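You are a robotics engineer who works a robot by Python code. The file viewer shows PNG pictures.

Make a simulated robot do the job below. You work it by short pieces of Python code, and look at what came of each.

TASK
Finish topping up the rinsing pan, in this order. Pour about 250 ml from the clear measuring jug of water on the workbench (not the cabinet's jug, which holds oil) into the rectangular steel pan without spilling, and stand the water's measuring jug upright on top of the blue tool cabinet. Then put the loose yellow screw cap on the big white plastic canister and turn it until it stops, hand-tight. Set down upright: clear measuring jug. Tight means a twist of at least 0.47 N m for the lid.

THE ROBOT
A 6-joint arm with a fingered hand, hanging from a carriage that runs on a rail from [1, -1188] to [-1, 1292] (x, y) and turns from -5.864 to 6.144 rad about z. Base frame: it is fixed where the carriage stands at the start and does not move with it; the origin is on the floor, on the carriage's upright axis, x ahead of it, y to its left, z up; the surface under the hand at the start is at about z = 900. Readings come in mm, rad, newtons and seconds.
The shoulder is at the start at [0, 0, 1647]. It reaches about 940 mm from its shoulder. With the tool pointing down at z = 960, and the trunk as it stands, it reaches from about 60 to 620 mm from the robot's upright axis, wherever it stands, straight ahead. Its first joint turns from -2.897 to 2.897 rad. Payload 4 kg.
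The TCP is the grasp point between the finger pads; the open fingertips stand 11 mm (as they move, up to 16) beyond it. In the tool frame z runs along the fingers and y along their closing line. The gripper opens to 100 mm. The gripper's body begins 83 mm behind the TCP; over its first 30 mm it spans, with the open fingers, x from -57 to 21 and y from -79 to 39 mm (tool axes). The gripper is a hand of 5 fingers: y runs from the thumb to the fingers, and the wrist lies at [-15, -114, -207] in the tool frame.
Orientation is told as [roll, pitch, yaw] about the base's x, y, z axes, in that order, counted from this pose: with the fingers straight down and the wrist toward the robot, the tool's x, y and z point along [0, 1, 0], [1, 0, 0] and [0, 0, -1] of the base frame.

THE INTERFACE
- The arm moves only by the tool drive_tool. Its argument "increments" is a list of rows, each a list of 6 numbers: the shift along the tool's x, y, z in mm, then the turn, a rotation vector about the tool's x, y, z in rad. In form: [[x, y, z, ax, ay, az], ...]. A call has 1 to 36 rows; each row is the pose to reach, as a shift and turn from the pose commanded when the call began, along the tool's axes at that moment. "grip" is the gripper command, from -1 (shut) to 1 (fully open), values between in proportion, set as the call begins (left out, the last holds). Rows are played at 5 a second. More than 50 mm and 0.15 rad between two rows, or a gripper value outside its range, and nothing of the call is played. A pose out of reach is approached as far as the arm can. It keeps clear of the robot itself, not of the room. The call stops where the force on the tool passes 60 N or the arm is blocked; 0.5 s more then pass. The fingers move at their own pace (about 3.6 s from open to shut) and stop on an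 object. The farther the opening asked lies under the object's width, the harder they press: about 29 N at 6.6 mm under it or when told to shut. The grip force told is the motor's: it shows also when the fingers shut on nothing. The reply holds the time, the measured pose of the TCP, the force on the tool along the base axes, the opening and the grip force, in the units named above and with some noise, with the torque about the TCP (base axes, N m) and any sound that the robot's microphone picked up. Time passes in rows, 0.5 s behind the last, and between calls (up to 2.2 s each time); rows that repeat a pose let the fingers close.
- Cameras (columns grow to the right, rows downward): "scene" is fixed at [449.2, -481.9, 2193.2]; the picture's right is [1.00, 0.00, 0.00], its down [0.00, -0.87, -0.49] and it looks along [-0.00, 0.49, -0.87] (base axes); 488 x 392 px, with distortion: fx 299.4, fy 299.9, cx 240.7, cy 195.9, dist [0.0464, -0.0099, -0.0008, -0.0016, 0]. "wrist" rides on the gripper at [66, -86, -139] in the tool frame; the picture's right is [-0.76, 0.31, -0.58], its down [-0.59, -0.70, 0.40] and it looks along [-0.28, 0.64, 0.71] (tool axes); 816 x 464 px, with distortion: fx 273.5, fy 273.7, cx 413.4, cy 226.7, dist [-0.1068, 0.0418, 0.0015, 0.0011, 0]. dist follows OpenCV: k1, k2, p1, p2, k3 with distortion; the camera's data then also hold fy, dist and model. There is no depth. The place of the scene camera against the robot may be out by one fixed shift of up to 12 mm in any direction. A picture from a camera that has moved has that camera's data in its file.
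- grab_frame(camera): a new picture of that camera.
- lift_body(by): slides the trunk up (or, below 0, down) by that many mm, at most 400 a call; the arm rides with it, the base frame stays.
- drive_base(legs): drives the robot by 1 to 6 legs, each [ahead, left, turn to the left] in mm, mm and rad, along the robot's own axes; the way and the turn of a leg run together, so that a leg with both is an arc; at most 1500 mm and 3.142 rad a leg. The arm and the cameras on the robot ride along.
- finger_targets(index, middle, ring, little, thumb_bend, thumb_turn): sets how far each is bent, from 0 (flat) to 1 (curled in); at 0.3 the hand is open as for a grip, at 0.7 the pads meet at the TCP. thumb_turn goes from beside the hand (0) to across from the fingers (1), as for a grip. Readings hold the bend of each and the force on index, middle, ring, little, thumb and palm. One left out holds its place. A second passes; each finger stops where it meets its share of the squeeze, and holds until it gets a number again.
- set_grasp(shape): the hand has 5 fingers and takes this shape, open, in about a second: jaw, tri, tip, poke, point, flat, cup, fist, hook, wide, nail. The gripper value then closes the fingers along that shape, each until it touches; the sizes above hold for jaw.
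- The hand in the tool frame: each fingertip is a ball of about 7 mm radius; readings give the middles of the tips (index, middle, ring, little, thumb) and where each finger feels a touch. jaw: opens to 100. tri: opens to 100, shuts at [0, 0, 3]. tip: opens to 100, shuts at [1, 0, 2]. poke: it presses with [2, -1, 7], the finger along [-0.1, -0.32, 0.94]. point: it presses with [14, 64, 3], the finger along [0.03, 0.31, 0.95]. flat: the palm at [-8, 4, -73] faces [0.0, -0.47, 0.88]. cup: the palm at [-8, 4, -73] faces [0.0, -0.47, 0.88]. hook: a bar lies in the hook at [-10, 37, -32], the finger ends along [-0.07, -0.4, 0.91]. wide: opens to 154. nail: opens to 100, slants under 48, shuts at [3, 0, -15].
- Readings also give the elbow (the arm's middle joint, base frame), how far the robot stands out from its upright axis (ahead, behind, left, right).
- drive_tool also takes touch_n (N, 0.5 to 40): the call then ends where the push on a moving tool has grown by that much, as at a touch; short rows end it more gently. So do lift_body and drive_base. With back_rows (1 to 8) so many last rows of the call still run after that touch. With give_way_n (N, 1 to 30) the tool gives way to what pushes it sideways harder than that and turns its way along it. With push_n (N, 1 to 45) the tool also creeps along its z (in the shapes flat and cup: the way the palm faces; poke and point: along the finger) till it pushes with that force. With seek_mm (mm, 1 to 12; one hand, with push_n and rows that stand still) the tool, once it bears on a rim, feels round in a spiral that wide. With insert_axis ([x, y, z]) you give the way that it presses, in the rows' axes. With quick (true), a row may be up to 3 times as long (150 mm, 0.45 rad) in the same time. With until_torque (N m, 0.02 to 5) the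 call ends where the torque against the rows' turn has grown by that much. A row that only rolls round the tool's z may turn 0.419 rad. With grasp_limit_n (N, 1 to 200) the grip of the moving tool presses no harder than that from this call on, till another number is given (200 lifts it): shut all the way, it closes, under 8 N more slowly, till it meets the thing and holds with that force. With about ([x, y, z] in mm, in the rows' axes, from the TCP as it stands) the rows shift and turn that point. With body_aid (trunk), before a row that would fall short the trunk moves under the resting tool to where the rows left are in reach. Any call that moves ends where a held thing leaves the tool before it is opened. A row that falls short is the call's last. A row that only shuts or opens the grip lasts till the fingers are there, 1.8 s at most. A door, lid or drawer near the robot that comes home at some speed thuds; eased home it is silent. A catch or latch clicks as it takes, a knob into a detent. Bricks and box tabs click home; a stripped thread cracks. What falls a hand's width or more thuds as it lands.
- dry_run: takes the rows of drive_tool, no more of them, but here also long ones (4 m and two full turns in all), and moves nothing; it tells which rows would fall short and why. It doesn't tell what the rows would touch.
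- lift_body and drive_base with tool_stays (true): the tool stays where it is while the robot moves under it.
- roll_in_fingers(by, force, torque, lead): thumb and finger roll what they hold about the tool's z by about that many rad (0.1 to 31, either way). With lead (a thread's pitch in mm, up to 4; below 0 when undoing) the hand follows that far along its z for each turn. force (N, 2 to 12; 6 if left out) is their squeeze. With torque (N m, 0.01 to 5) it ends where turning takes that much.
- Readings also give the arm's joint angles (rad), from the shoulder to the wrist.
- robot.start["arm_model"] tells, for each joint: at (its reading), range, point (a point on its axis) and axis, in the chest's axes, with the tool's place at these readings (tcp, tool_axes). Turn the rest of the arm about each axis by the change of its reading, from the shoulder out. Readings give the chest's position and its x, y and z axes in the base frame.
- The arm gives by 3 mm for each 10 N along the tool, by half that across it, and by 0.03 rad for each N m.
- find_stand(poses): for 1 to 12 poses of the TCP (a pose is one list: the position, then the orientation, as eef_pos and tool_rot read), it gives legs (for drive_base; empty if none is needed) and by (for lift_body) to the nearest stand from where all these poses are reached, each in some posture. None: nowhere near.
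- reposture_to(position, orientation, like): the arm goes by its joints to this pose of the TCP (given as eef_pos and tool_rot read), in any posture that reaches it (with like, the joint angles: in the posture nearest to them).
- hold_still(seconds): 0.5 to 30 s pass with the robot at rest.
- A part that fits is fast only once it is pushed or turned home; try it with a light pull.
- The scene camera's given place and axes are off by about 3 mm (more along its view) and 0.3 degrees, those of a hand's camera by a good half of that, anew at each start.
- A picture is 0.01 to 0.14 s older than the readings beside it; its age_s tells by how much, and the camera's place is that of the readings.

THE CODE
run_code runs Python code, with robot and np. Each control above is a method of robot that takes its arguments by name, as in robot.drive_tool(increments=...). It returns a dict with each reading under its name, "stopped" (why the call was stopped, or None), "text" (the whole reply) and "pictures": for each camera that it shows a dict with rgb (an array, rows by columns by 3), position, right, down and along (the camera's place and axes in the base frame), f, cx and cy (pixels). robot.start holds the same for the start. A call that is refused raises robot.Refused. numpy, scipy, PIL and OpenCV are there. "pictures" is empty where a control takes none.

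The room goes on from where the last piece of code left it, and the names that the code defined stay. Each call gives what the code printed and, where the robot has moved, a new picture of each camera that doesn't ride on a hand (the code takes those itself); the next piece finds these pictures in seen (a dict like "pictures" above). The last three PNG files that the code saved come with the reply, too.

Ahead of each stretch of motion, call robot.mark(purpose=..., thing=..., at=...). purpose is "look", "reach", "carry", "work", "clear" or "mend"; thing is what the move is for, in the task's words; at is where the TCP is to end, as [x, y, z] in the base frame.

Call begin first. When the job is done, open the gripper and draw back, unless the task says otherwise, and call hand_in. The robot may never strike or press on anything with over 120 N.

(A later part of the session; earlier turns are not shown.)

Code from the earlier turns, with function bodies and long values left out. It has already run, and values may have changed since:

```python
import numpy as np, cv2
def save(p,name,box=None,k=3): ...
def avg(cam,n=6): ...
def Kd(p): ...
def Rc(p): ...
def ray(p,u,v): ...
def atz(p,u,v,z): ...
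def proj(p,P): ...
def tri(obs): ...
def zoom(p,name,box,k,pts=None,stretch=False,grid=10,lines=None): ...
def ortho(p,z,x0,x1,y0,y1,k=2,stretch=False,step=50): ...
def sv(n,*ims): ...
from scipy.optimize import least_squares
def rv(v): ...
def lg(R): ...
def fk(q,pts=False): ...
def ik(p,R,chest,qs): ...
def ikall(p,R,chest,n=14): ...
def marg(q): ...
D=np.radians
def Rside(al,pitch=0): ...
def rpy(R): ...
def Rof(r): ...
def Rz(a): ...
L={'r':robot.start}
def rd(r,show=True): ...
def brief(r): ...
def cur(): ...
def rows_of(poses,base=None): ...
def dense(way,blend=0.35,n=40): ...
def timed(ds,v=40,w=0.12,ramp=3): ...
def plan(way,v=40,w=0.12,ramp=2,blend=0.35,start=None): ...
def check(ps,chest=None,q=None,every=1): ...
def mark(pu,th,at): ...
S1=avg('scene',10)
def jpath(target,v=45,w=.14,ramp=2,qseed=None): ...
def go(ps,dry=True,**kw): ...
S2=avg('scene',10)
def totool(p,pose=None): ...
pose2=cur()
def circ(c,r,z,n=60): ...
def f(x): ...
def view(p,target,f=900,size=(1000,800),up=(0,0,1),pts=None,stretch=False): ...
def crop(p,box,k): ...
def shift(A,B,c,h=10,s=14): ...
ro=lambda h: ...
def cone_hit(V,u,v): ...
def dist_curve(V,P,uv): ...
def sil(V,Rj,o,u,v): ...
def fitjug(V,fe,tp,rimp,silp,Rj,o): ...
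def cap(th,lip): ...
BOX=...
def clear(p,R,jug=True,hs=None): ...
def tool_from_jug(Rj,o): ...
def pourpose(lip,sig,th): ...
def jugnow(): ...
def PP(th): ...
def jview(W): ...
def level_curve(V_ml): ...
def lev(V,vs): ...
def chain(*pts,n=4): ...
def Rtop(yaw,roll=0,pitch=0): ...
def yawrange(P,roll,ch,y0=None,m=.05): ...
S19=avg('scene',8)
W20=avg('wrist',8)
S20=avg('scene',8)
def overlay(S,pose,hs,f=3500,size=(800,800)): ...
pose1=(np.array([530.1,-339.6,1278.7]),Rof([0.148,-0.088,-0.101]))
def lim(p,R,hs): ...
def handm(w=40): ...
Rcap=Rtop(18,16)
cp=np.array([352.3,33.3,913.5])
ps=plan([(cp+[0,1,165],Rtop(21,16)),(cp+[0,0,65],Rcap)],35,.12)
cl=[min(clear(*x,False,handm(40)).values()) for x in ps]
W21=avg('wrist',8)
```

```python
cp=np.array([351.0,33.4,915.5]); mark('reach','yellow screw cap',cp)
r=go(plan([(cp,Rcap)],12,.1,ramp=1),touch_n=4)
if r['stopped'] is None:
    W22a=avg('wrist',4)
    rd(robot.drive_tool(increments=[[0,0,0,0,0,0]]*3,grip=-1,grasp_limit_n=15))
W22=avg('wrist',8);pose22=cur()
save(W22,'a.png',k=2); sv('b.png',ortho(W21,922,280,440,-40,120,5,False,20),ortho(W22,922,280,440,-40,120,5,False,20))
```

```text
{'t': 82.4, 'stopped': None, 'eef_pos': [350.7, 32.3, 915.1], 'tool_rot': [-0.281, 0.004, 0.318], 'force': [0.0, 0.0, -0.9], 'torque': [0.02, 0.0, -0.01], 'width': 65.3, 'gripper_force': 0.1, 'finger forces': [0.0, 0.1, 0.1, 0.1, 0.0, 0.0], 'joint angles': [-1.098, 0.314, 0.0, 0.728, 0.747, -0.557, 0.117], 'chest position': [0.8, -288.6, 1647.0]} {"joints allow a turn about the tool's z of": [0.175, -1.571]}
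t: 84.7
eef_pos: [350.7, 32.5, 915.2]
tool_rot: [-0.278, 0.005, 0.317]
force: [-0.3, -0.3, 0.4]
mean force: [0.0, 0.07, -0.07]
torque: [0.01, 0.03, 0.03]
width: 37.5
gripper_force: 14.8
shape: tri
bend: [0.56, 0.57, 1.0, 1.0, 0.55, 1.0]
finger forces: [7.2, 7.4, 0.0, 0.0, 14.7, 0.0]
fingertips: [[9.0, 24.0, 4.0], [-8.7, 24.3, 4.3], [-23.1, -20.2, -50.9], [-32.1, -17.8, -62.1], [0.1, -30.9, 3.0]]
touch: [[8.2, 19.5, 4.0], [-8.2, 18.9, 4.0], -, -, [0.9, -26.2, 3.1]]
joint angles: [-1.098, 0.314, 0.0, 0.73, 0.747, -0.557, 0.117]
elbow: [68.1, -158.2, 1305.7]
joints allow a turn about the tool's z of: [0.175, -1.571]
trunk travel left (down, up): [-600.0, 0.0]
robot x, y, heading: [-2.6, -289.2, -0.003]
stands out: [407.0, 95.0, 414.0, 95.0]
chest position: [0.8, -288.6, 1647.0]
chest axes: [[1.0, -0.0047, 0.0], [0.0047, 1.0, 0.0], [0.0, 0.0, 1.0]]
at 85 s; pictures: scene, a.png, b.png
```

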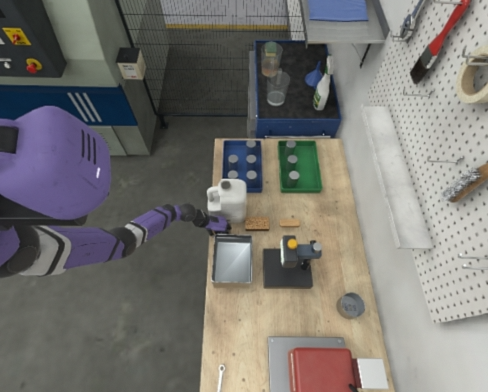

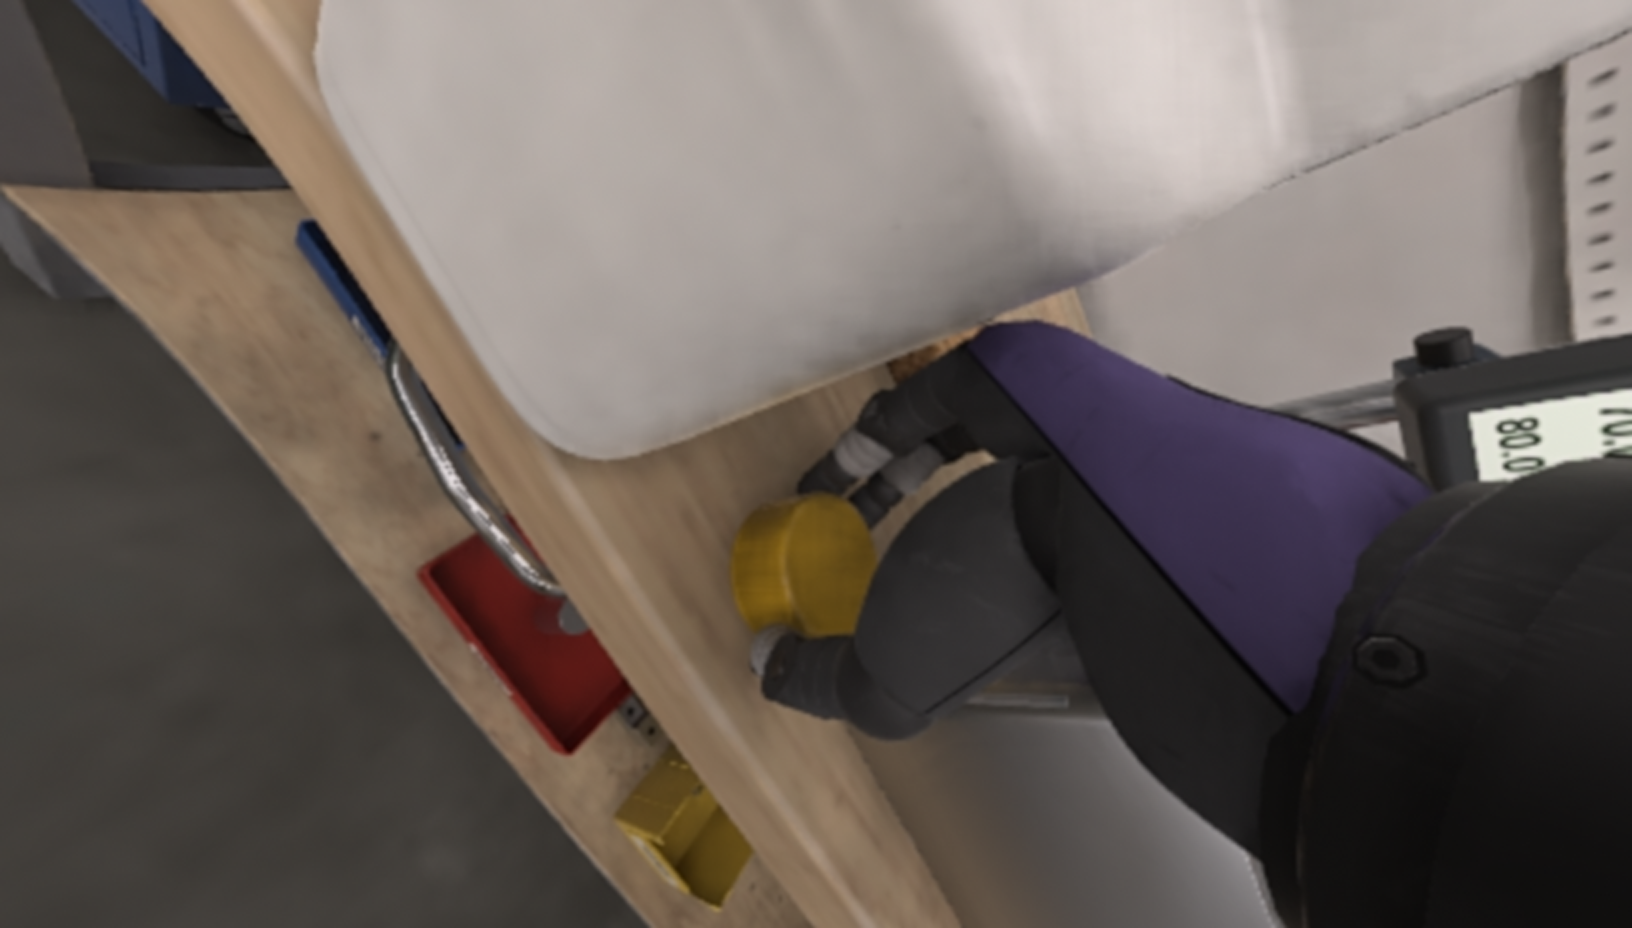

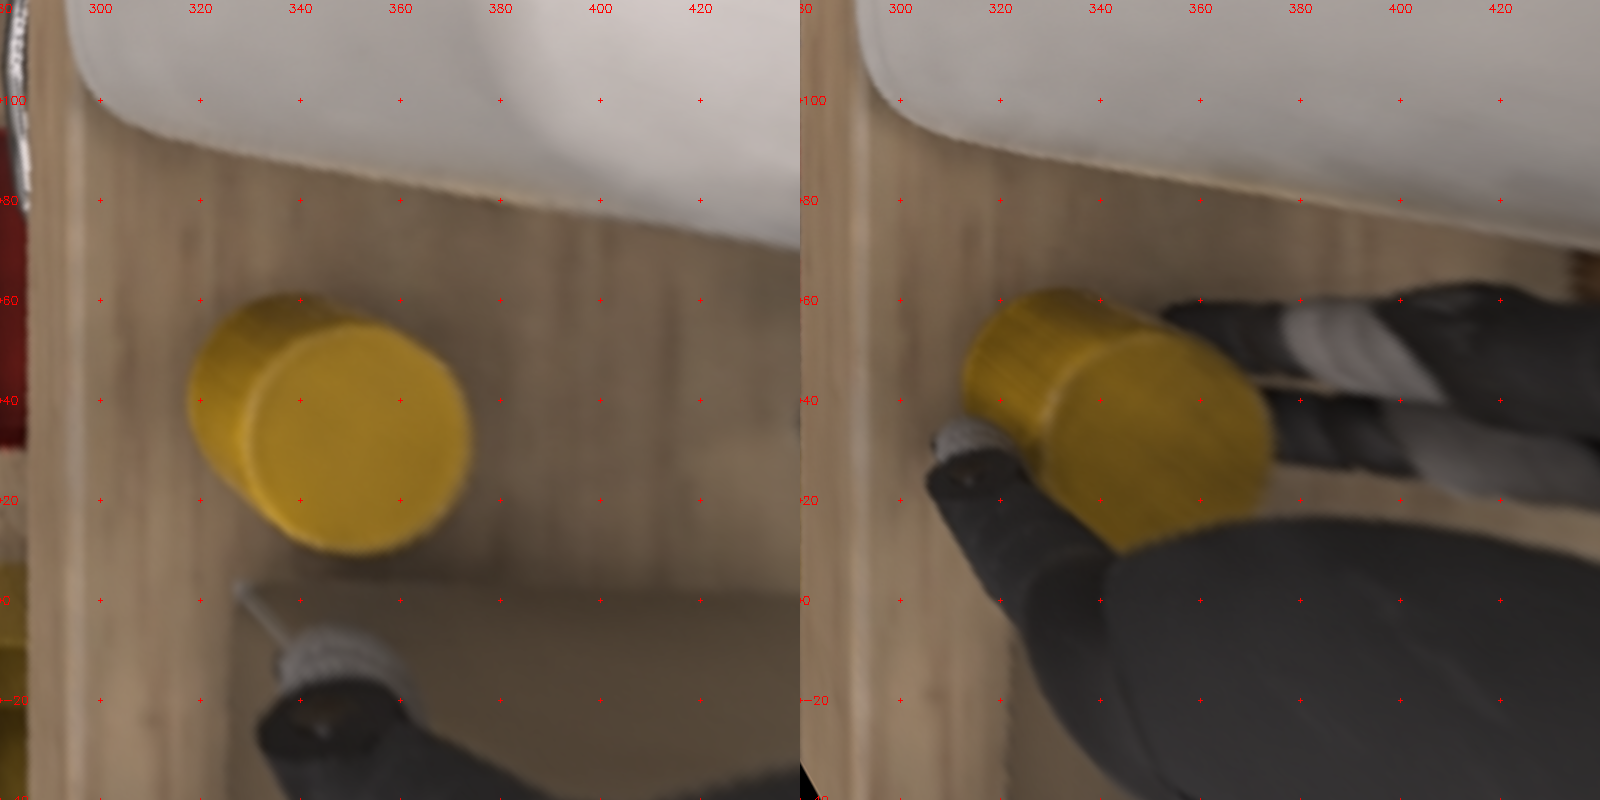

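```python
p,R=cur(); nk=np.array([386,150,1154.])
cb_t=R.T@(np.array([349.5,31,900.])-p); print(cb_t)   # cap's bottom centre in tool
def cap_pose(bottom,yaw): Rr=Rtop(yaw,16); return np.array(bottom,float)-Rr@cb_t,Rr
ps=plan([([351,34,1075],Rtop(20,16)),([358,55,1190],Rtop(58,16)),cap_pose(nk+[-8,-30,28],90),cap_pose(nk+[0,0,20],108)],32,.13,blend=.6); check(ps,every=2)
CAPS=np.c_[(np.r_[circ((0,0),23.3,0,16),circ((0,0),23.3,22,16)]@R)+cb_t,np.zeros(32)]
cl=[min(v for k,v in clear(*x,False,np.r_[handm(28),CAPS]).items() if k!='bench') for x in ps]; print(cl); assert min(cl)>=5
mark('carry','yellow screw cap',cap_pose(nk,108)[0])
go(ps); print(L['r']['fingertips'])
W23=avg('wrist',10);S23=avg('scene',8);pose23=cur()
save(W23,'a.png',k=2); V23=view(W23,nk+[0,0,10],1600,(1000,1000)); sv('b.png',V23['rgb'])
sv('c.png',ortho(W20,1154,340,440,100,200,8,False,10),ortho(W23,1154,340,440,100,200,8,False,10))
```

```text
[ 3.163 -1.532 14.912]
0 [351.  33. 925.] [-1.1   0.28  0.    0.82  0.77 -0.6   0.07] 0.0 0.7 el [  64. -165. 1301.] j5 [ 159.   18. 1154.] j6 [ 230.   37. 1129.]
2 [351.  33. 978.] [-1.11  0.21  0.    1.11  0.91 -0.74 -0.13] 0.0 0.56 el [  51. -187. 1292.] j5 [ 154.   22. 1193.] j6 [ 229.   37. 1181.]
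4 [ 351.   34. 1039.] [-1.13  0.19  0.    1.35  1.1  -0.86 -0.4 ] 0.0 0.37 el [  46. -193. 1289.] j5 [ 151.   32. 1244.] j6 [ 229.   35. 1243.]
6 [ 353.   39. 1101.] [-1.12  0.17  0.    1.59  1.19 -0.97 -0.73] 0.0 0.27 el [  44. -199. 1287.] j5 [ 154.   28. 1298.] j6 [ 232.   22. 1304.]
8 [ 355.   47. 1145.] [-1.06  0.14  0.    1.79  1.07 -1.11 -0.93] 0.0 0.4 el [  44. -212. 1284.] j5 [ 166.    3. 1335.] j6 [ 243.   -0. 1348.]
10 [ 359.   59. 1182.] [-0.94  0.12  0.    1.91  0.71 -1.28 -0.91] 0.0 0.66 el [  48. -223. 1283.] j5 [ 189.  -28. 1359.] j6 [ 262.  -15. 1385.]
12 [ 366.   84. 1193.] [-0.64  0.18  0.    1.86 -0.69 -1.31  0.02] 0.0 0.7 el [  85. -226. 1289.] j5 [ 277.  -83. 1369.] j6 [ 290.  -11. 1396.]
14 [ 375.  113. 1196.] [-0.56  0.35  0.    1.67 -1.19 -1.17  0.24] 0.0 0.28 el [ 138. -202. 1311.] j5 [ 341.  -73. 1386.] j6 [ 325.    2. 1399.]
16 [ 381.  139. 1192.] [-0.55  0.48  0.    1.46 -1.34 -1.05  0.13] 0.0 0.13 el [ 175. -183. 1335.] j5 [ 386.  -55. 1389.] j6 [ 361.   19. 1395.]
18 [ 385.  151. 1189.] [-0.54  0.54  0.    1.33 -1.38 -0.99  0.03] 0.0 0.09 el [ 193. -173. 1349.] j5 [ 406.  -44. 1388.] j6 [ 379.   29. 1392.]
[6, 6, 6, 6, 5, 6, 8, 14, 20, 35, 35, 31, 26, 23, 24, 23, 21, 18, 17]
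{'t': 89.5, 'stopped': None, 'eef_pos': [384.8, 152.5, 1188.4], 'tool_rot': [-0.283, 0.001, 1.883], 'force': [0.7, 1.1, 0.5], 'torque': [0.02, 0.01, 0.01], 'width': 37.4, 'gripper_force': 15.3, 'finger forces': [7.1, 7.4, 0.1, 0.0, 14.7, 0.0], 'joint angles': [-0.55, 0.546, 0.0, 1.326, -1.367, -0.993, 0.023], 'chest position': [0.9, -288.6, 1647.0]} {'touch': [[7.3, 20.0, 3.9], [-8.4, 18.6, 4.8], None, None, [1.5, -26.8, 3.3]], "joints allow a turn about the tool's z of": [1.92, 0.0]}
[[9.0, 24.0, 4.0], [-8.7, 24.3, 4.3], [-22.9, -18.7, -55.5], [-32.0, -17.2, -63.3], [0.1, -30.9, 3.0]]
at 89 s; pictures: scene, a.png, b.png, c.png
```

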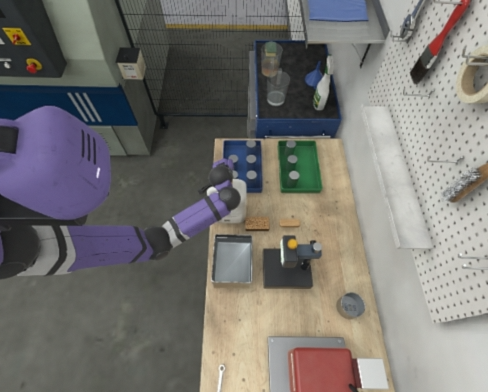

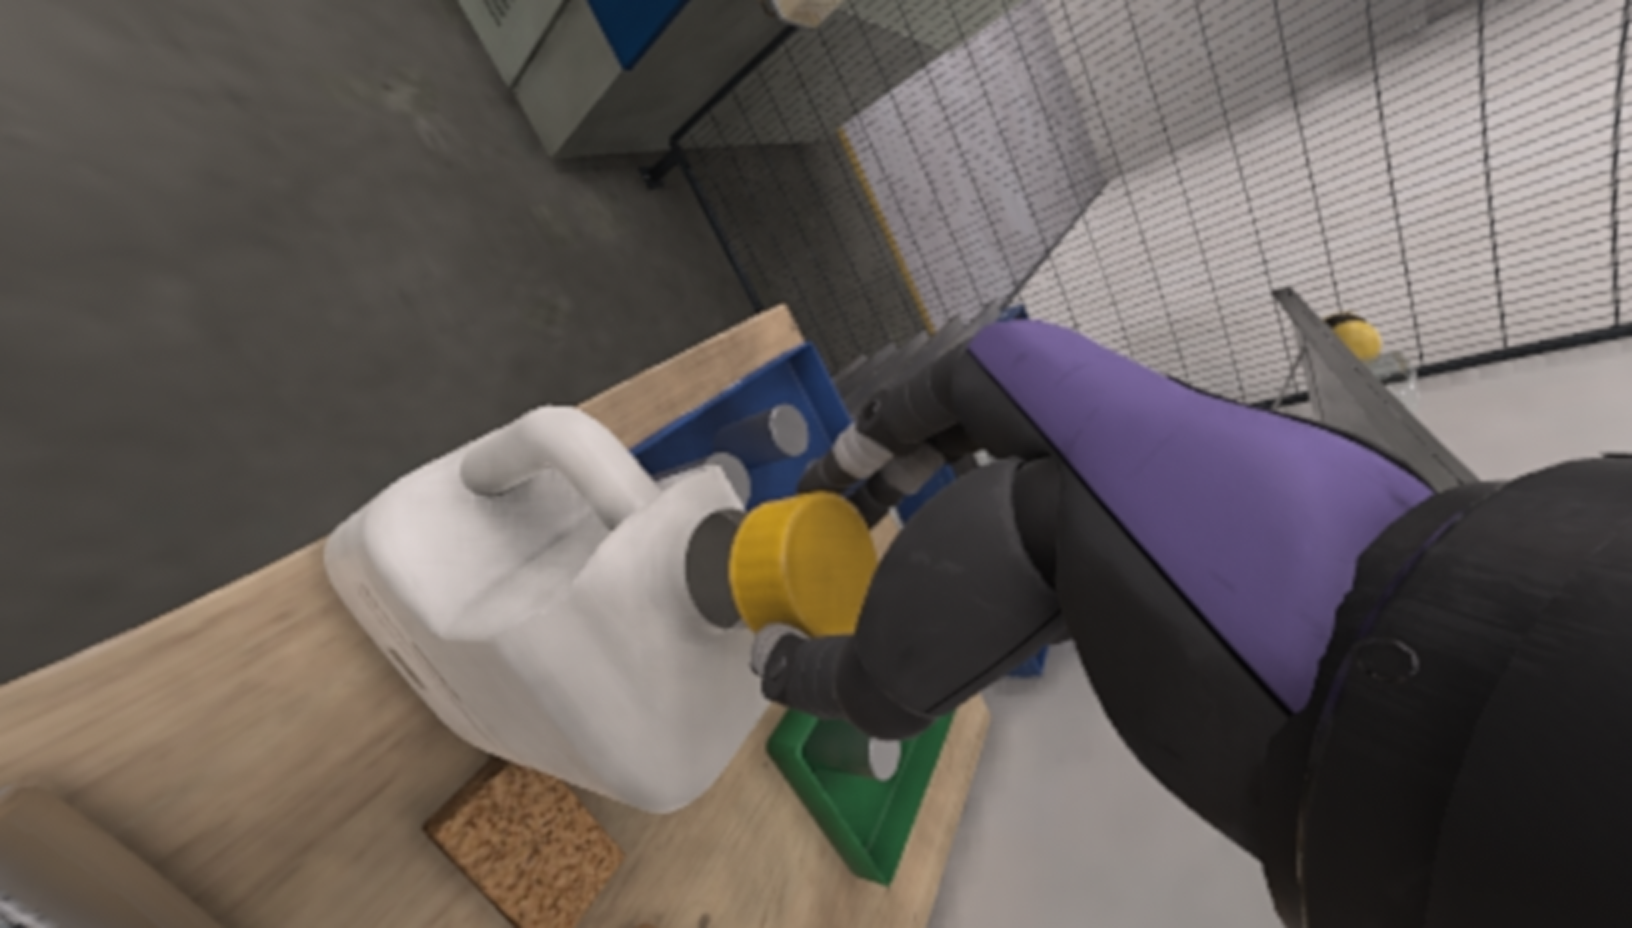

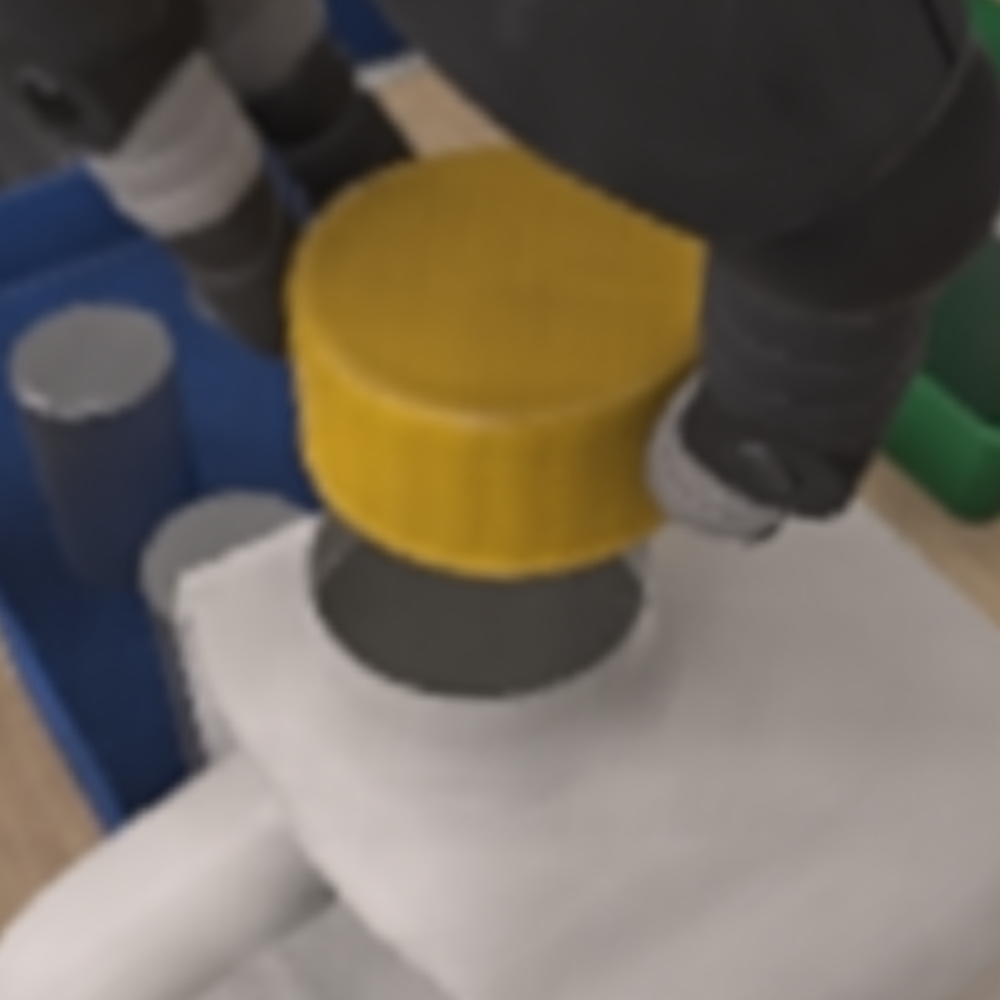

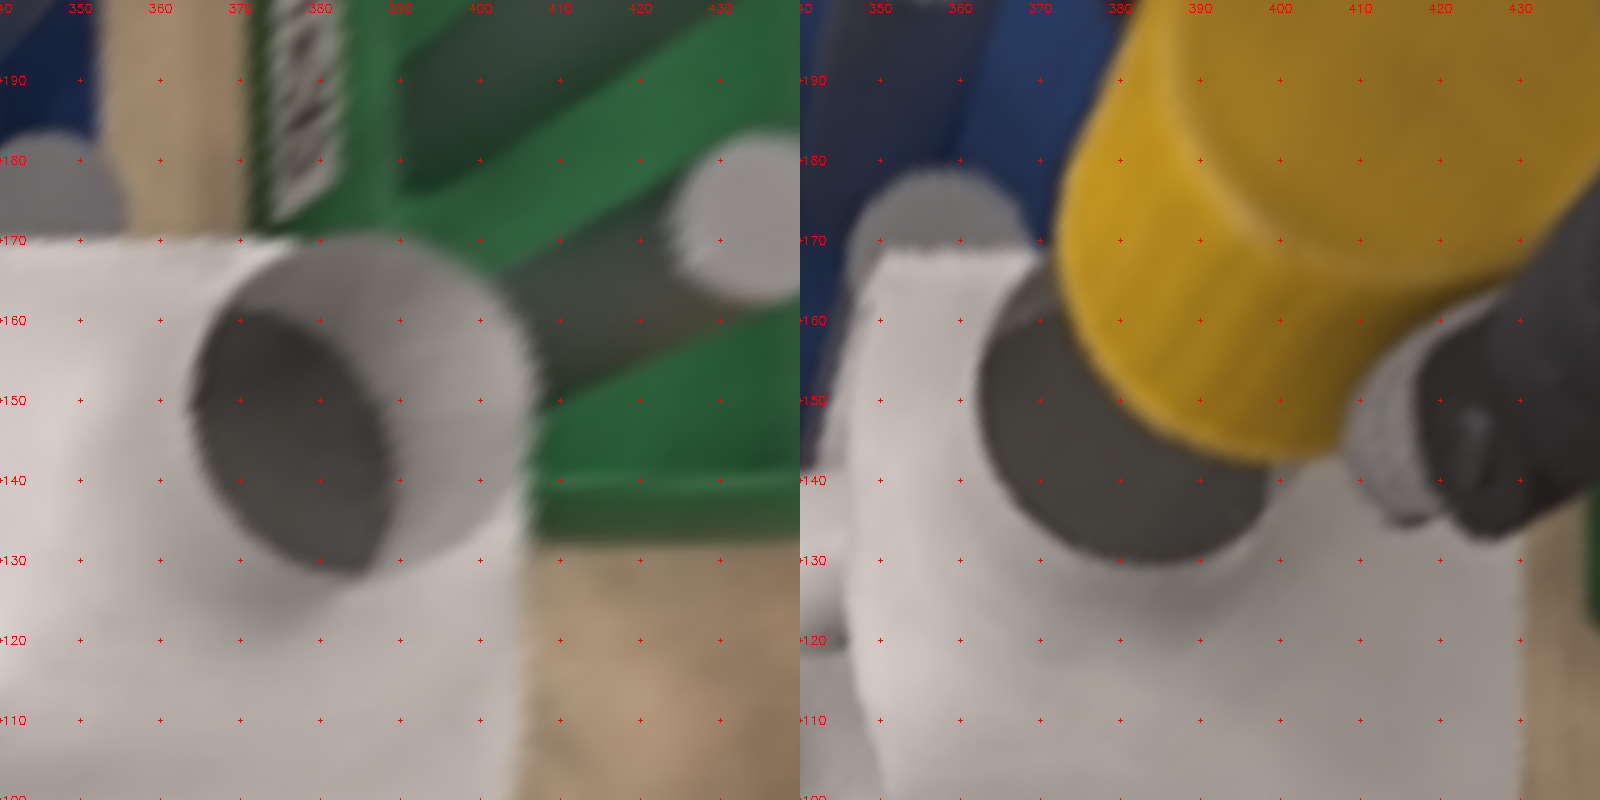

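```python
from scipy.ndimage import map_coordinates, gaussian_filter1d
def edgefit(W,z,c,r,angs,fn,sign,rfix=None,span=3.5):
    im=fn(np.asarray(W['rgb'],float));P=[]
    for a in D(np.array(angs,float)):
        rs=np.linspace(r-span,r+span,71);X=np.c_[c[0]+rs*np.cos(a),c[1]+rs*np.sin(a),np.full(71,z)];uv=proj(W,X)
        gq=gaussian_filter1d(map_coordinates(im,[uv[:,1],uv[:,0]],order=3),3,order=1)*sign;P.append(X[np.argmax(gq),:2])
    P=np.array(P);f=least_squares(lambda x:np.r_[np.linalg.norm(P-x[:2],axis=1)-(rfix or x[2]),1e-3*(x[2]-r)],[*c,r],loss='soft_l1',f_scale=.3);return f.x.round(2),round(f.fun.std(),2)
yel=lambda im:(im[...,0]+im[...,1])/2-im[...,2]; gray=lambda im:im.mean(2)
p,R=cur(); cb=p+R@cb_t; print('nominal',cb,W23['position'])
for z in(1152,1155,1158):
    k=z-1154
    print(z,edgefit(W23,z,(383.5-.46*k,151-.75*k),21.5,range(140,310,5),gray,1),edgefit(W20,z,(385.5-.94*k,149.5-.58*k),21.5,range(125,265,5),gray,1))
print('bottom',edgefit(W23,cb[2],cb[:2],23,range(160,285,5),yel,-1,23.2),edgefit(W23,cb[2],cb[:2],23,range(160,285,5),yel,-1))
for h in(21,22,23): print('top',h,edgefit(W23,cb[2]+h,cb[:2],23,range(60,150,5),yel,-1,22.8))
print('on bench',edgefit(W21,900,(351,32.5),23,range(75,215,5),yel,-1),edgefit(W20,900,(351,32.5),23,range(90,230,5),yel,-1),edgefit(W22a,900,(351,32.5),23,range(75,185,5),yel,-1))
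```

```text
nominal [ 386.348  151.374 1173.199] [ 314.8   38.9 1305.3]
1152 (array([384.25, 152.05,  21.55]), np.float64(0.1)) (array([387.66, 150.64,  21.73]), np.float64(0.16))
1155 (array([382.91, 149.82,  21.13]), np.float64(0.1)) (array([384.01, 148.76,  21.19]), np.float64(0.15))
1158 (array([381.55, 147.64,  20.72]), np.float64(0.08)) (array([380.41, 146.9 ,  20.65]), np.float64(0.15))
bottom (array([388.26, 152.7 ,  23.  ]), np.float64(0.17)) (array([389.11, 153.44,  24.2 ]), np.float64(0.09))
top 21 (array([388.  , 154.31,  23.  ]), np.float64(0.2))
top 22 (array([388.29, 153.88,  23.  ]), np.float64(0.16))
top 23 (array([387.98, 152.81,  23.  ]), np.float64(0.22))
on bench (array([351.35,  31.97,  23.56]), np.float64(0.12)) (array([349.25,  32.89,  21.87]), np.float64(0.28)) (array([353.1 ,  30.31,  24.1 ]), np.float64(0.1))
at 89 s; pictures: none, as the robot has not moved
```

```python
Rn=Rtop(108,16); tgt=p+[-5.2,-2.8,-14]
mark('carry','yellow screw cap',tgt-[0,0,12])
go(plan([(tgt,Rn)],7,.1,ramp=1))
W24=avg('wrist',10);p,R=cur(); cb=p+R@cb_t;print(cb,W24['position'])
for z in(1153,1155,1157): print(z,edgefit(W24,z,(383,150),21.3,range(190,285,5),gray,1,21.1,2.5))
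print('bottom',edgefit(W24,cb[2],cb[:2]+[2,1.4],23,range(160,285,5),yel,-1,23.2))
V24=view(W24,[383,150,1160],2000,(1000,1000),pts=circ((382.9,149.8),21.1,1155)); sv('b.png',V24['rgb'])
```

```text
{'t': 90.8, 'stopped': None, 'eef_pos': [378.5, 148.6, 1174.6], 'tool_rot': [-0.281, 0.001, 1.883], 'force': [-0.3, 1.1, 0.3], 'torque': [0.02, -0.01, -0.01], 'width': 39.1, 'gripper_force': 15.1, 'finger forces': [8.3, 7.4, 0.0, 0.0, 14.6, 0.0], 'joint angles': [-0.552, 0.511, 0.0, 1.333, -1.325, -0.988, -0.024], 'chest position': [0.7, -288.6, 1646.9]} {'touch': [[8.0, 18.6, 3.9], [-7.2, 19.9, 3.6], None, None, [-0.4, -26.9, 3.6]], "joints allow a turn about the tool's z of": [1.92, -0.175]}
[ 380.019  147.465 1159.397] [ 308.5   34.5 1289.5]
1153 (array([382.53, 148.96,  21.3 ]), np.float64(0.55))
1155 (array([381.77, 148.02,  21.3 ]), np.float64(1.08))
1157 (array([383.17, 148.39,  21.3 ]), np.float64(0.8))
bottom (array([381.75, 147.17,  23.  ]), np.float64(0.18))
at 91 s; pictures: scene, b.png
```

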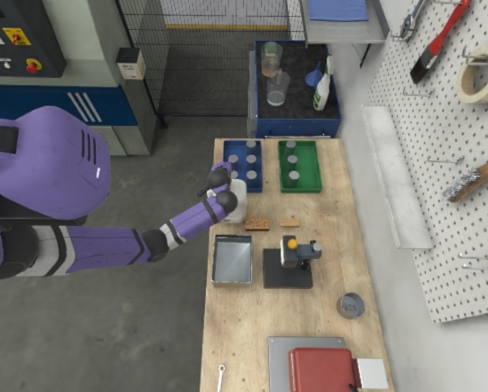

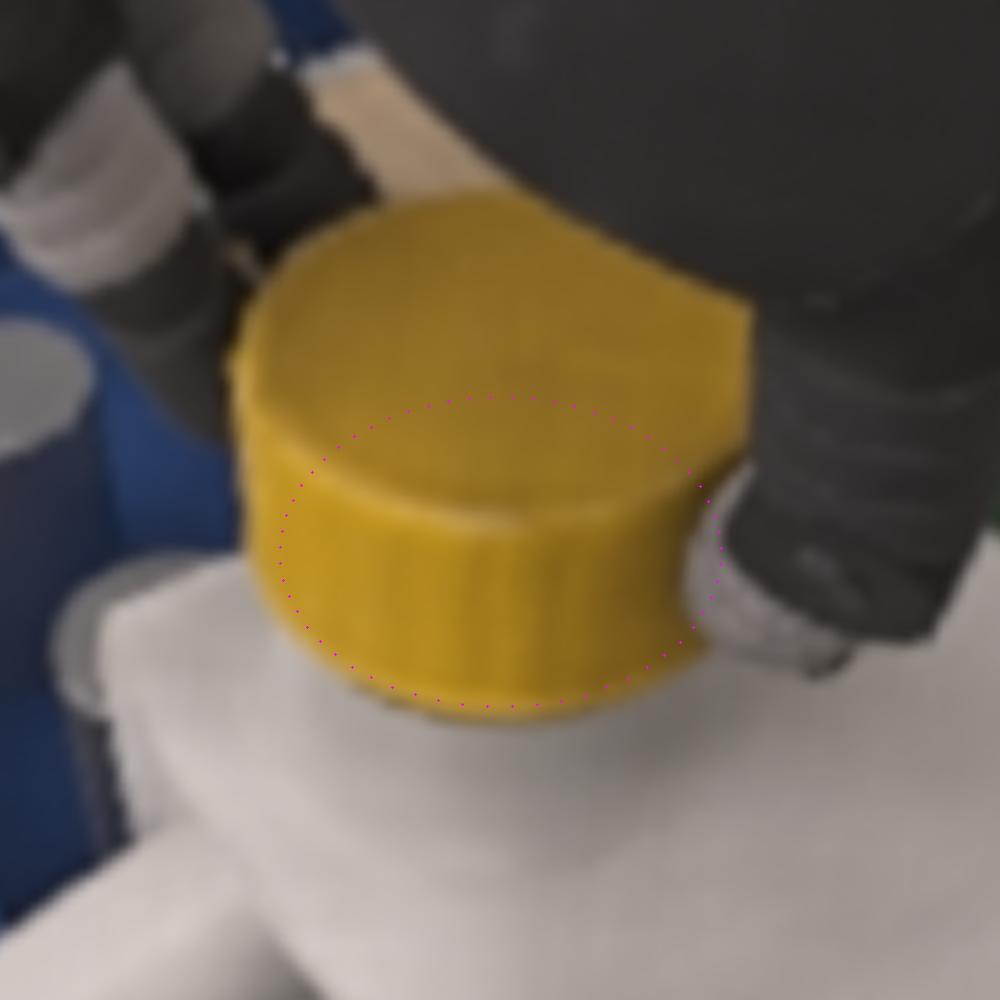

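```python
dn_t=Rn.T@np.array([0,0,-1.])
rd(robot.drive_tool(increments=[[float(x) for x in np.r_[dn_t*1.5*(i+1),0,0,0]] for i in range(16)],touch_n=4))
W25=avg('wrist',10);p,R=cur(); cb=p+R@cb_t;print(cb,W25['position'])
V25=view(W25,[383,150,1155],2000,(1000,1000),pts=circ((382.9,149.8),21.1,1155)); sv('b.png',V25['rgb'])
bx=(330,210,470,350);sv('a.png',crop(W24,bx,6),crop(W25,bx,6))
```

```text
t: 93.0
eef_pos: [380.2, 148.4, 1167.7]
tool_rot: [-0.282, 0.0, 1.883]
force: [0.1, 2.5, 1.1]
torque: [0.03, 0.04, -0.04]
width: 39.1
gripper_force: 15.1
shape: tri
bend: [0.57, 0.56, 1.0, 1.0, 0.55, 1.0]
finger forces: [8.9, 8.7, 0.0, 0.0, 14.9, 0.0]
fingertips: [[7.8, 24.0, 4.2], [-8.7, 24.3, 4.3], [-22.9, -18.7, -55.5], [-32.0, -17.2, -63.3], [0.4, -30.6, 2.7]]
touch: [[8.0, 19.9, 4.6], [-6.8, 20.5, 4.2], -, -, [1.0, -26.0, 1.8]]
joint angles: [-0.553, 0.499, 0.0, 1.323, -1.285, -0.983, -0.07]
elbow: [180.6, -182.7, 1340.6]
joints allow a turn about the tool's z of: [2.094, -0.175]
trunk travel left (down, up): [-600.0, 0.0]
robot x, y, heading: [-2.6, -289.2, -0.003]
stands out: [447.0, 97.0, 497.0, 97.0]
chest position: [0.9, -288.4, 1647.0]
chest axes: [[1.0, -0.0047, 0.0001], [0.0047, 1.0, 0.0003], [-0.0001, -0.0003, 1.0]]
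stopped in row 9: the force on the tool changed by as much as was asked; the commanded pose now lies on the row's line, as far along as the tool got
[ 381.729  147.284 1152.496] [ 308.9   37.4 1281.8]
at 93 s; pictures: scene, b.png, a.png
```

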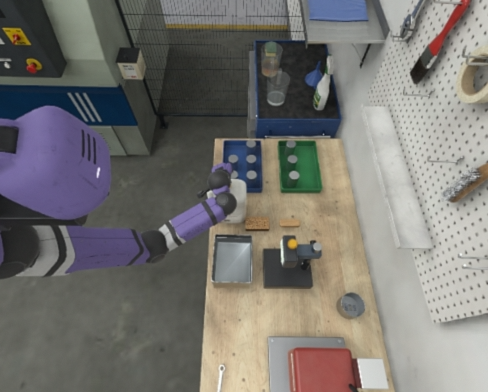

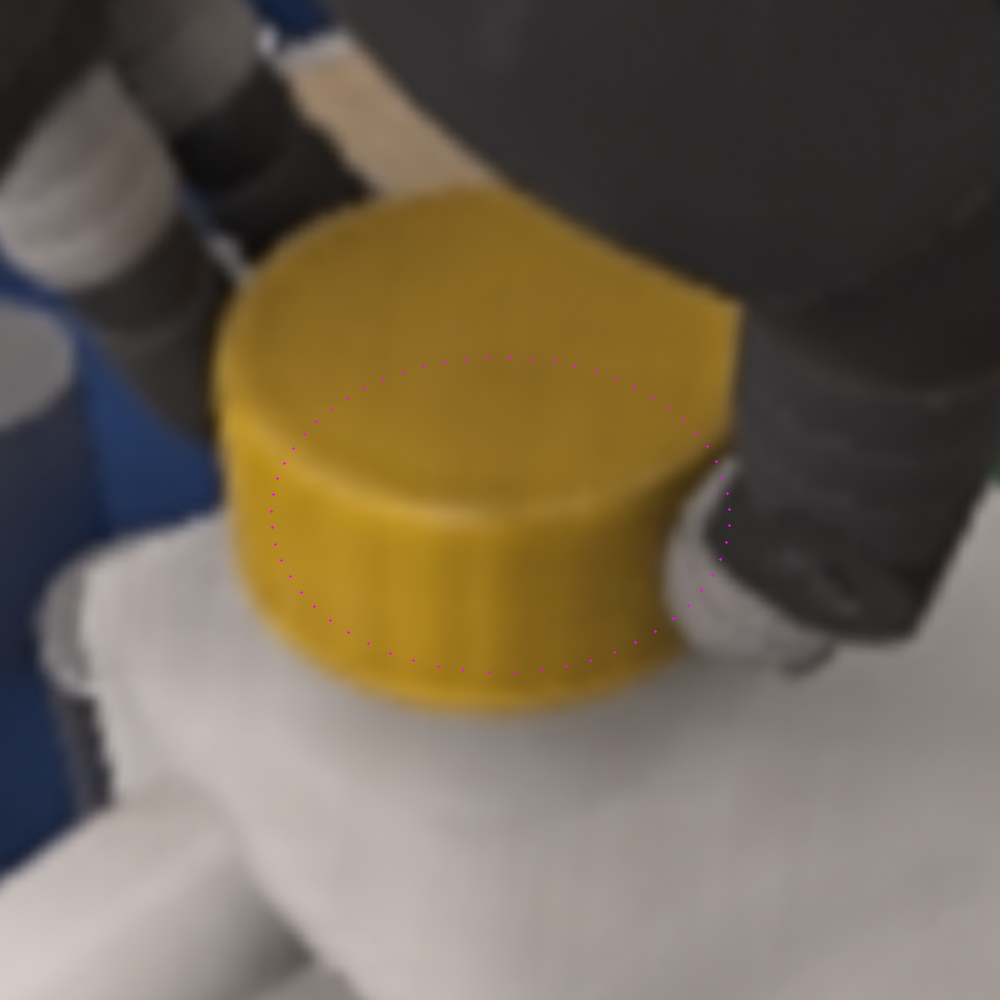

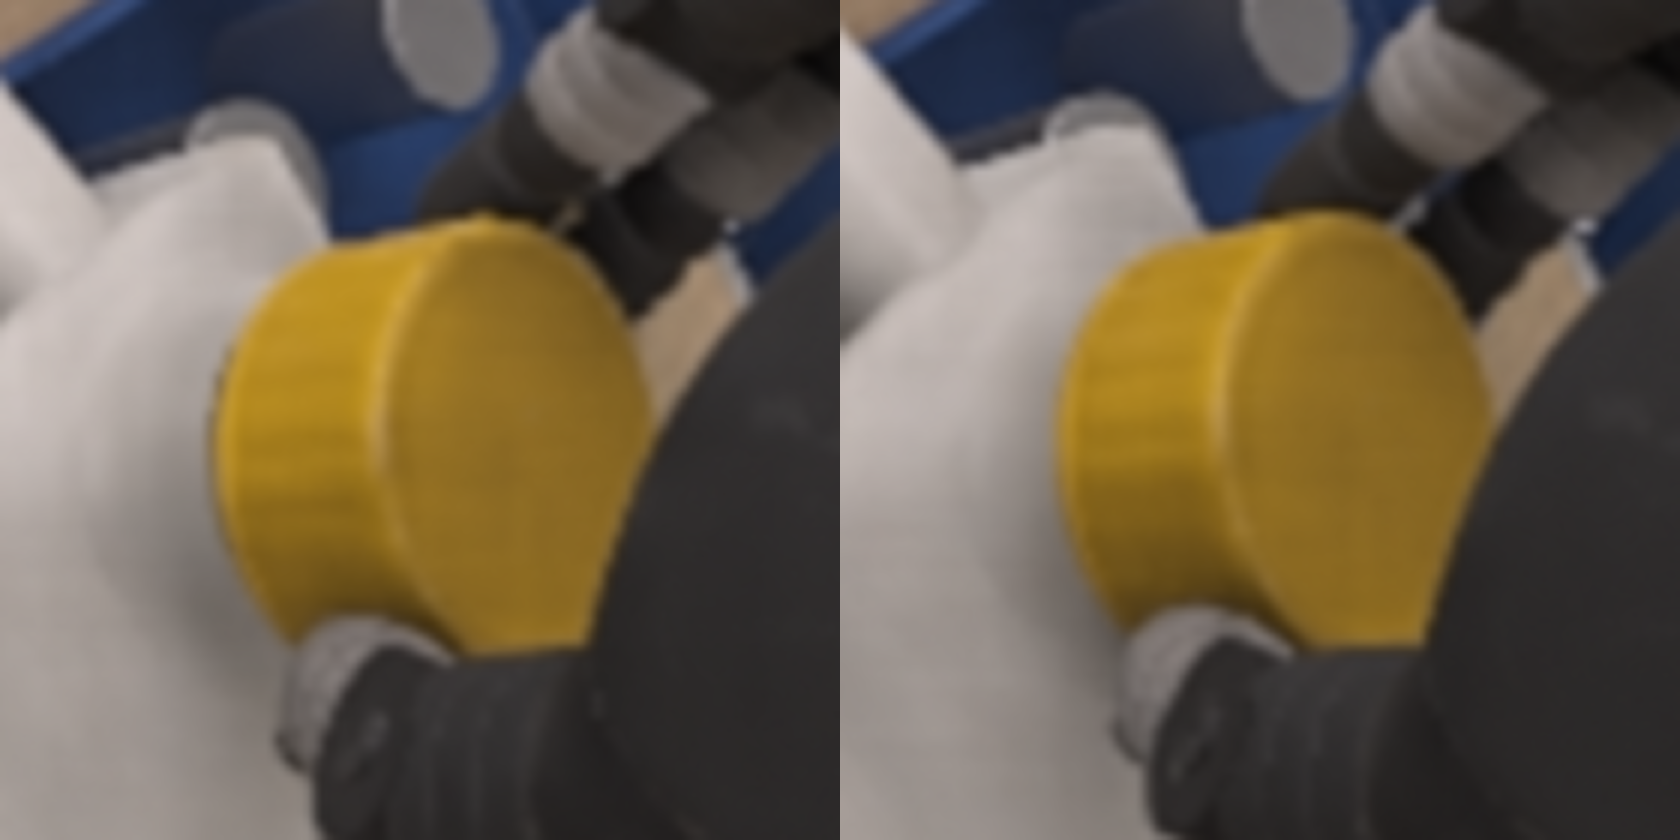

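```python
mark('work','yellow screw cap',cur()[0]-[0,0,3])
sh=Rn.T@np.array([0,1.0,0])
rd(robot.drive_tool(increments=[[float(x) for x in np.r_[sh,0,0,0]]]*5,push_n=5,insert_axis=[float(x) for x in dn_t]))
W26=avg('wrist',10);p,R=cur(); cb=p+R@cb_t;print(cb,W26['position'])
sv('a.png',crop(W25,bx,6),crop(W26,bx,6))
```

```text
t: 94.2
eef_pos: [380.4, 148.8, 1167.2]
tool_rot: [-0.282, 0.0, 1.883]
force: [-1.3, -0.9, 6.2]
mean force: [-1.45, -0.92, 5.38]
torque: [-0.04, -0.02, -0.03]
width: 39.1
gripper_force: 14.9
shape: tri
bend: [0.57, 0.57, 1.0, 1.0, 0.55, 1.0]
finger forces: [8.0, 7.7, 0.0, 0.0, 16.1, 0.0]
fingertips: [[8.0, 24.0, 2.9], [-8.7, 24.3, 4.3], [-22.9, -18.7, -55.5], [-32.0, -17.2, -63.3], [0.4, -30.6, 2.7]]
touch: [[7.5, 19.4, 4.0], [-7.5, 20.1, 3.1], -, -, [1.3, -26.5, 2.1]]
joint angles: [-0.553, 0.499, 0.0, 1.319, -1.279, -0.983, -0.075]
elbow: [180.6, -182.7, 1340.6]
joints allow a turn about the tool's z of: [2.094, -0.175]
trunk travel left (down, up): [-600.0, 0.0]
robot x, y, heading: [-2.6, -289.2, -0.003]
stands out: [447.0, 97.0, 498.0, 97.0]
chest position: [0.9, -288.5, 1647.0]
chest axes: [[1.0, -0.0048, 0.0], [0.0048, 1.0, 0.0001], [0.0, -0.0001, 1.0]]
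[ 381.929  147.684 1151.996] [ 309.    37.9 1281.3]
at 94 s; pictures: scene, a.png
```

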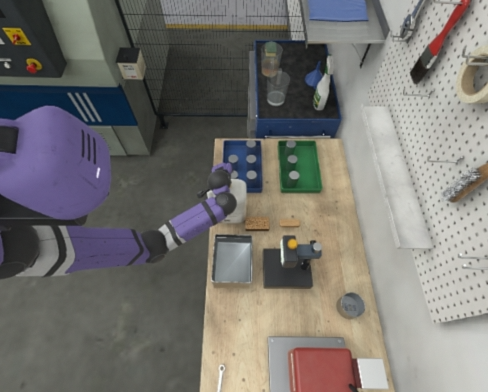

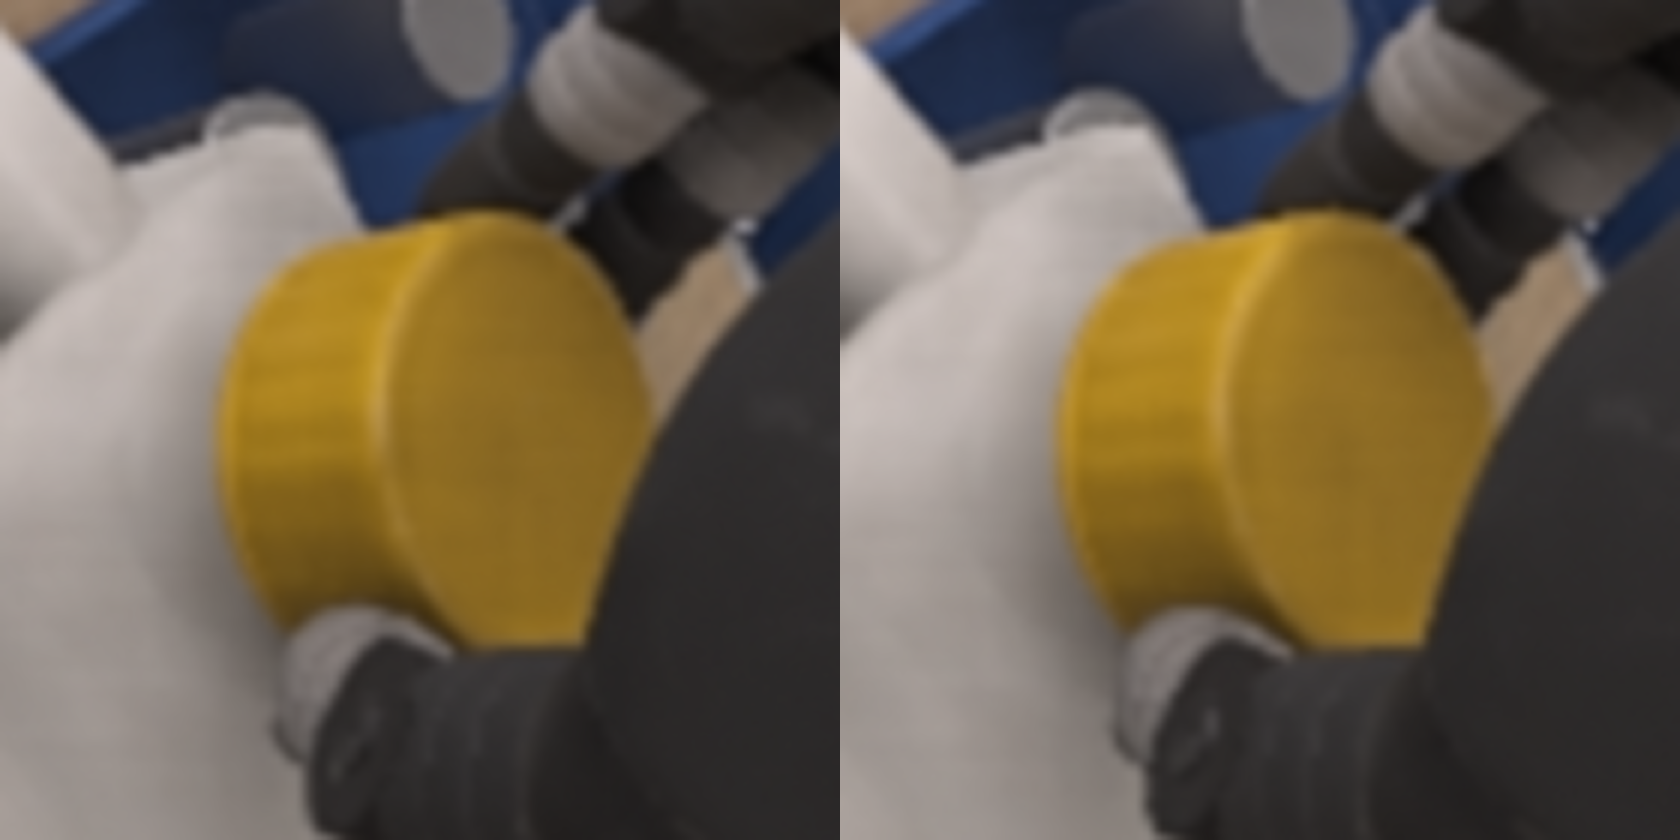

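```python
ax_t=[-0.1,-2.6,3.4]
def turnrows(deg,step=.14,ramp=2):
    a=D(abs(deg));n=1
    while True:
        st=np.array([min(1,(i+1)/(ramp+1),(n-i)/(ramp+1)) for i in range(n)])
        if st.sum()*step>=a: break
        n+=1
    return [[0,0,0]+[float(x) for x in dn_t*t*np.sign(deg)] for t in np.cumsum(st)/st.sum()*a]
def about_poses(rows):
    p,R=cur();a=np.array(ax_t);return [(p+R@(a+np.array(r[:3])-rv(r[3:])@a),R@rv(r[3:])) for r in rows]
rows=turnrows(86,.12); ps=about_poses(rows); check(ps,every=3); t=robot.dry_run(increments=rows_of(ps))['text']; print(t[:100]); assert t.startswith('every')
mark('work','yellow screw cap',ps[-1][0])
rd(robot.drive_tool(increments=rows,about=ax_t,push_n=5,insert_axis=[float(x) for x in dn_t],until_torque=0.3))
W27=avg('wrist',10);S27=avg('scene',6);p,R=cur(); print(p+R@ax_t)
sv('a.png',crop(W26,bx,6),crop(W27,bx,6));save(W27,'b.png',k=2)
```

```text
0 [ 380.  149. 1167.] [-0.55  0.48  0.    1.35 -1.25 -1.   -0.06] 0.0 0.21 el [ 175. -180. 1336.] j5 [ 389.  -48. 1364.] j6 [ 370.   27. 1370.]
3 [ 381.  149. 1167.] [-0.65  0.35  0.    1.53 -0.86 -1.12 -0.07] 0.0 0.61 el [ 132. -190. 1312.] j5 [ 331.  -40. 1354.] j6 [ 334.   36. 1370.]
6 [ 382.  149. 1167.] [-0.87  0.27  0.    1.63  0.06 -1.2  -0.48] 0.0 0.81 el [  88. -184. 1300.] j5 [ 248.    6. 1345.] j6 [ 299.   59. 1370.]
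9 [ 383.  149. 1167.] [-1.08  0.37  0.    1.51  0.91 -1.1  -0.83] 0.0 0.56 el [  81. -139. 1315.] j5 [ 199.   81. 1355.] j6 [ 275.   92. 1370.]
12 [ 384.  149. 1167.] [-1.17  0.52  0.    1.28  1.3  -0.97 -0.8 ] 0.0 0.16 el [  86.  -89. 1344.] j5 [ 185.  143. 1365.] j6 [ 263.  132. 1370.]
14 [ 384.  149. 1167.] [-1.18  0.58  0.    1.19  1.38 -0.93 -0.74] 0.0 0.08 el [  90.  -72. 1356.] j5 [ 185.  161. 1367.] j6 [ 262.  146. 1370.]
every row is in reach
fingertips at the last pose, as now bent (base frame): [[402.0, 164.0, 1160.0]
t: 97.6
eef_pos: [384.0, 149.6, 1165.4]
tool_rot: [-0.274, 0.001, 0.389]
force: [-0.5, -1.4, 4.5]
torque: [0.01, -0.01, 0.01]
width: 38.0
gripper_force: 14.5
shape: tri
bend: [0.57, 0.57, 1.0, 1.0, 0.55, 1.0]
finger forces: [7.9, 8.1, 0.0, 0.1, 16.3, 0.0]
fingertips: [[8.9, 24.1, 3.9], [-8.1, 23.2, 4.0], [-22.9, -18.7, -55.5], [-32.0, -17.2, -63.3], [0.4, -30.6, 2.7]]
touch: [[8.0, 19.7, 3.8], [-7.5, 19.5, 2.9], -, -, [0.9, -26.6, 2.9]]
joint angles: [-1.183, 0.574, 0.0, 1.187, 1.37, -0.937, -0.731]
elbow: [89.1, -74.7, 1354.8]
joints allow a turn about the tool's z of: [0.175, -0.698]
trunk travel left (down, up): [-600.0, 0.0]
robot x, y, heading: [-2.6, -289.2, -0.003]
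stands out: [438.0, 94.0, 520.0, 96.0]
chest position: [0.9, -288.6, 1647.0]
chest axes: [[1.0, -0.0048, 0.0002], [0.0048, 1.0, 0.0001], [-0.0002, -0.0001, 1.0]]
[ 381.977  147.672 1162.156]
at 98 s; pictures: scene, a.png, b.png
```

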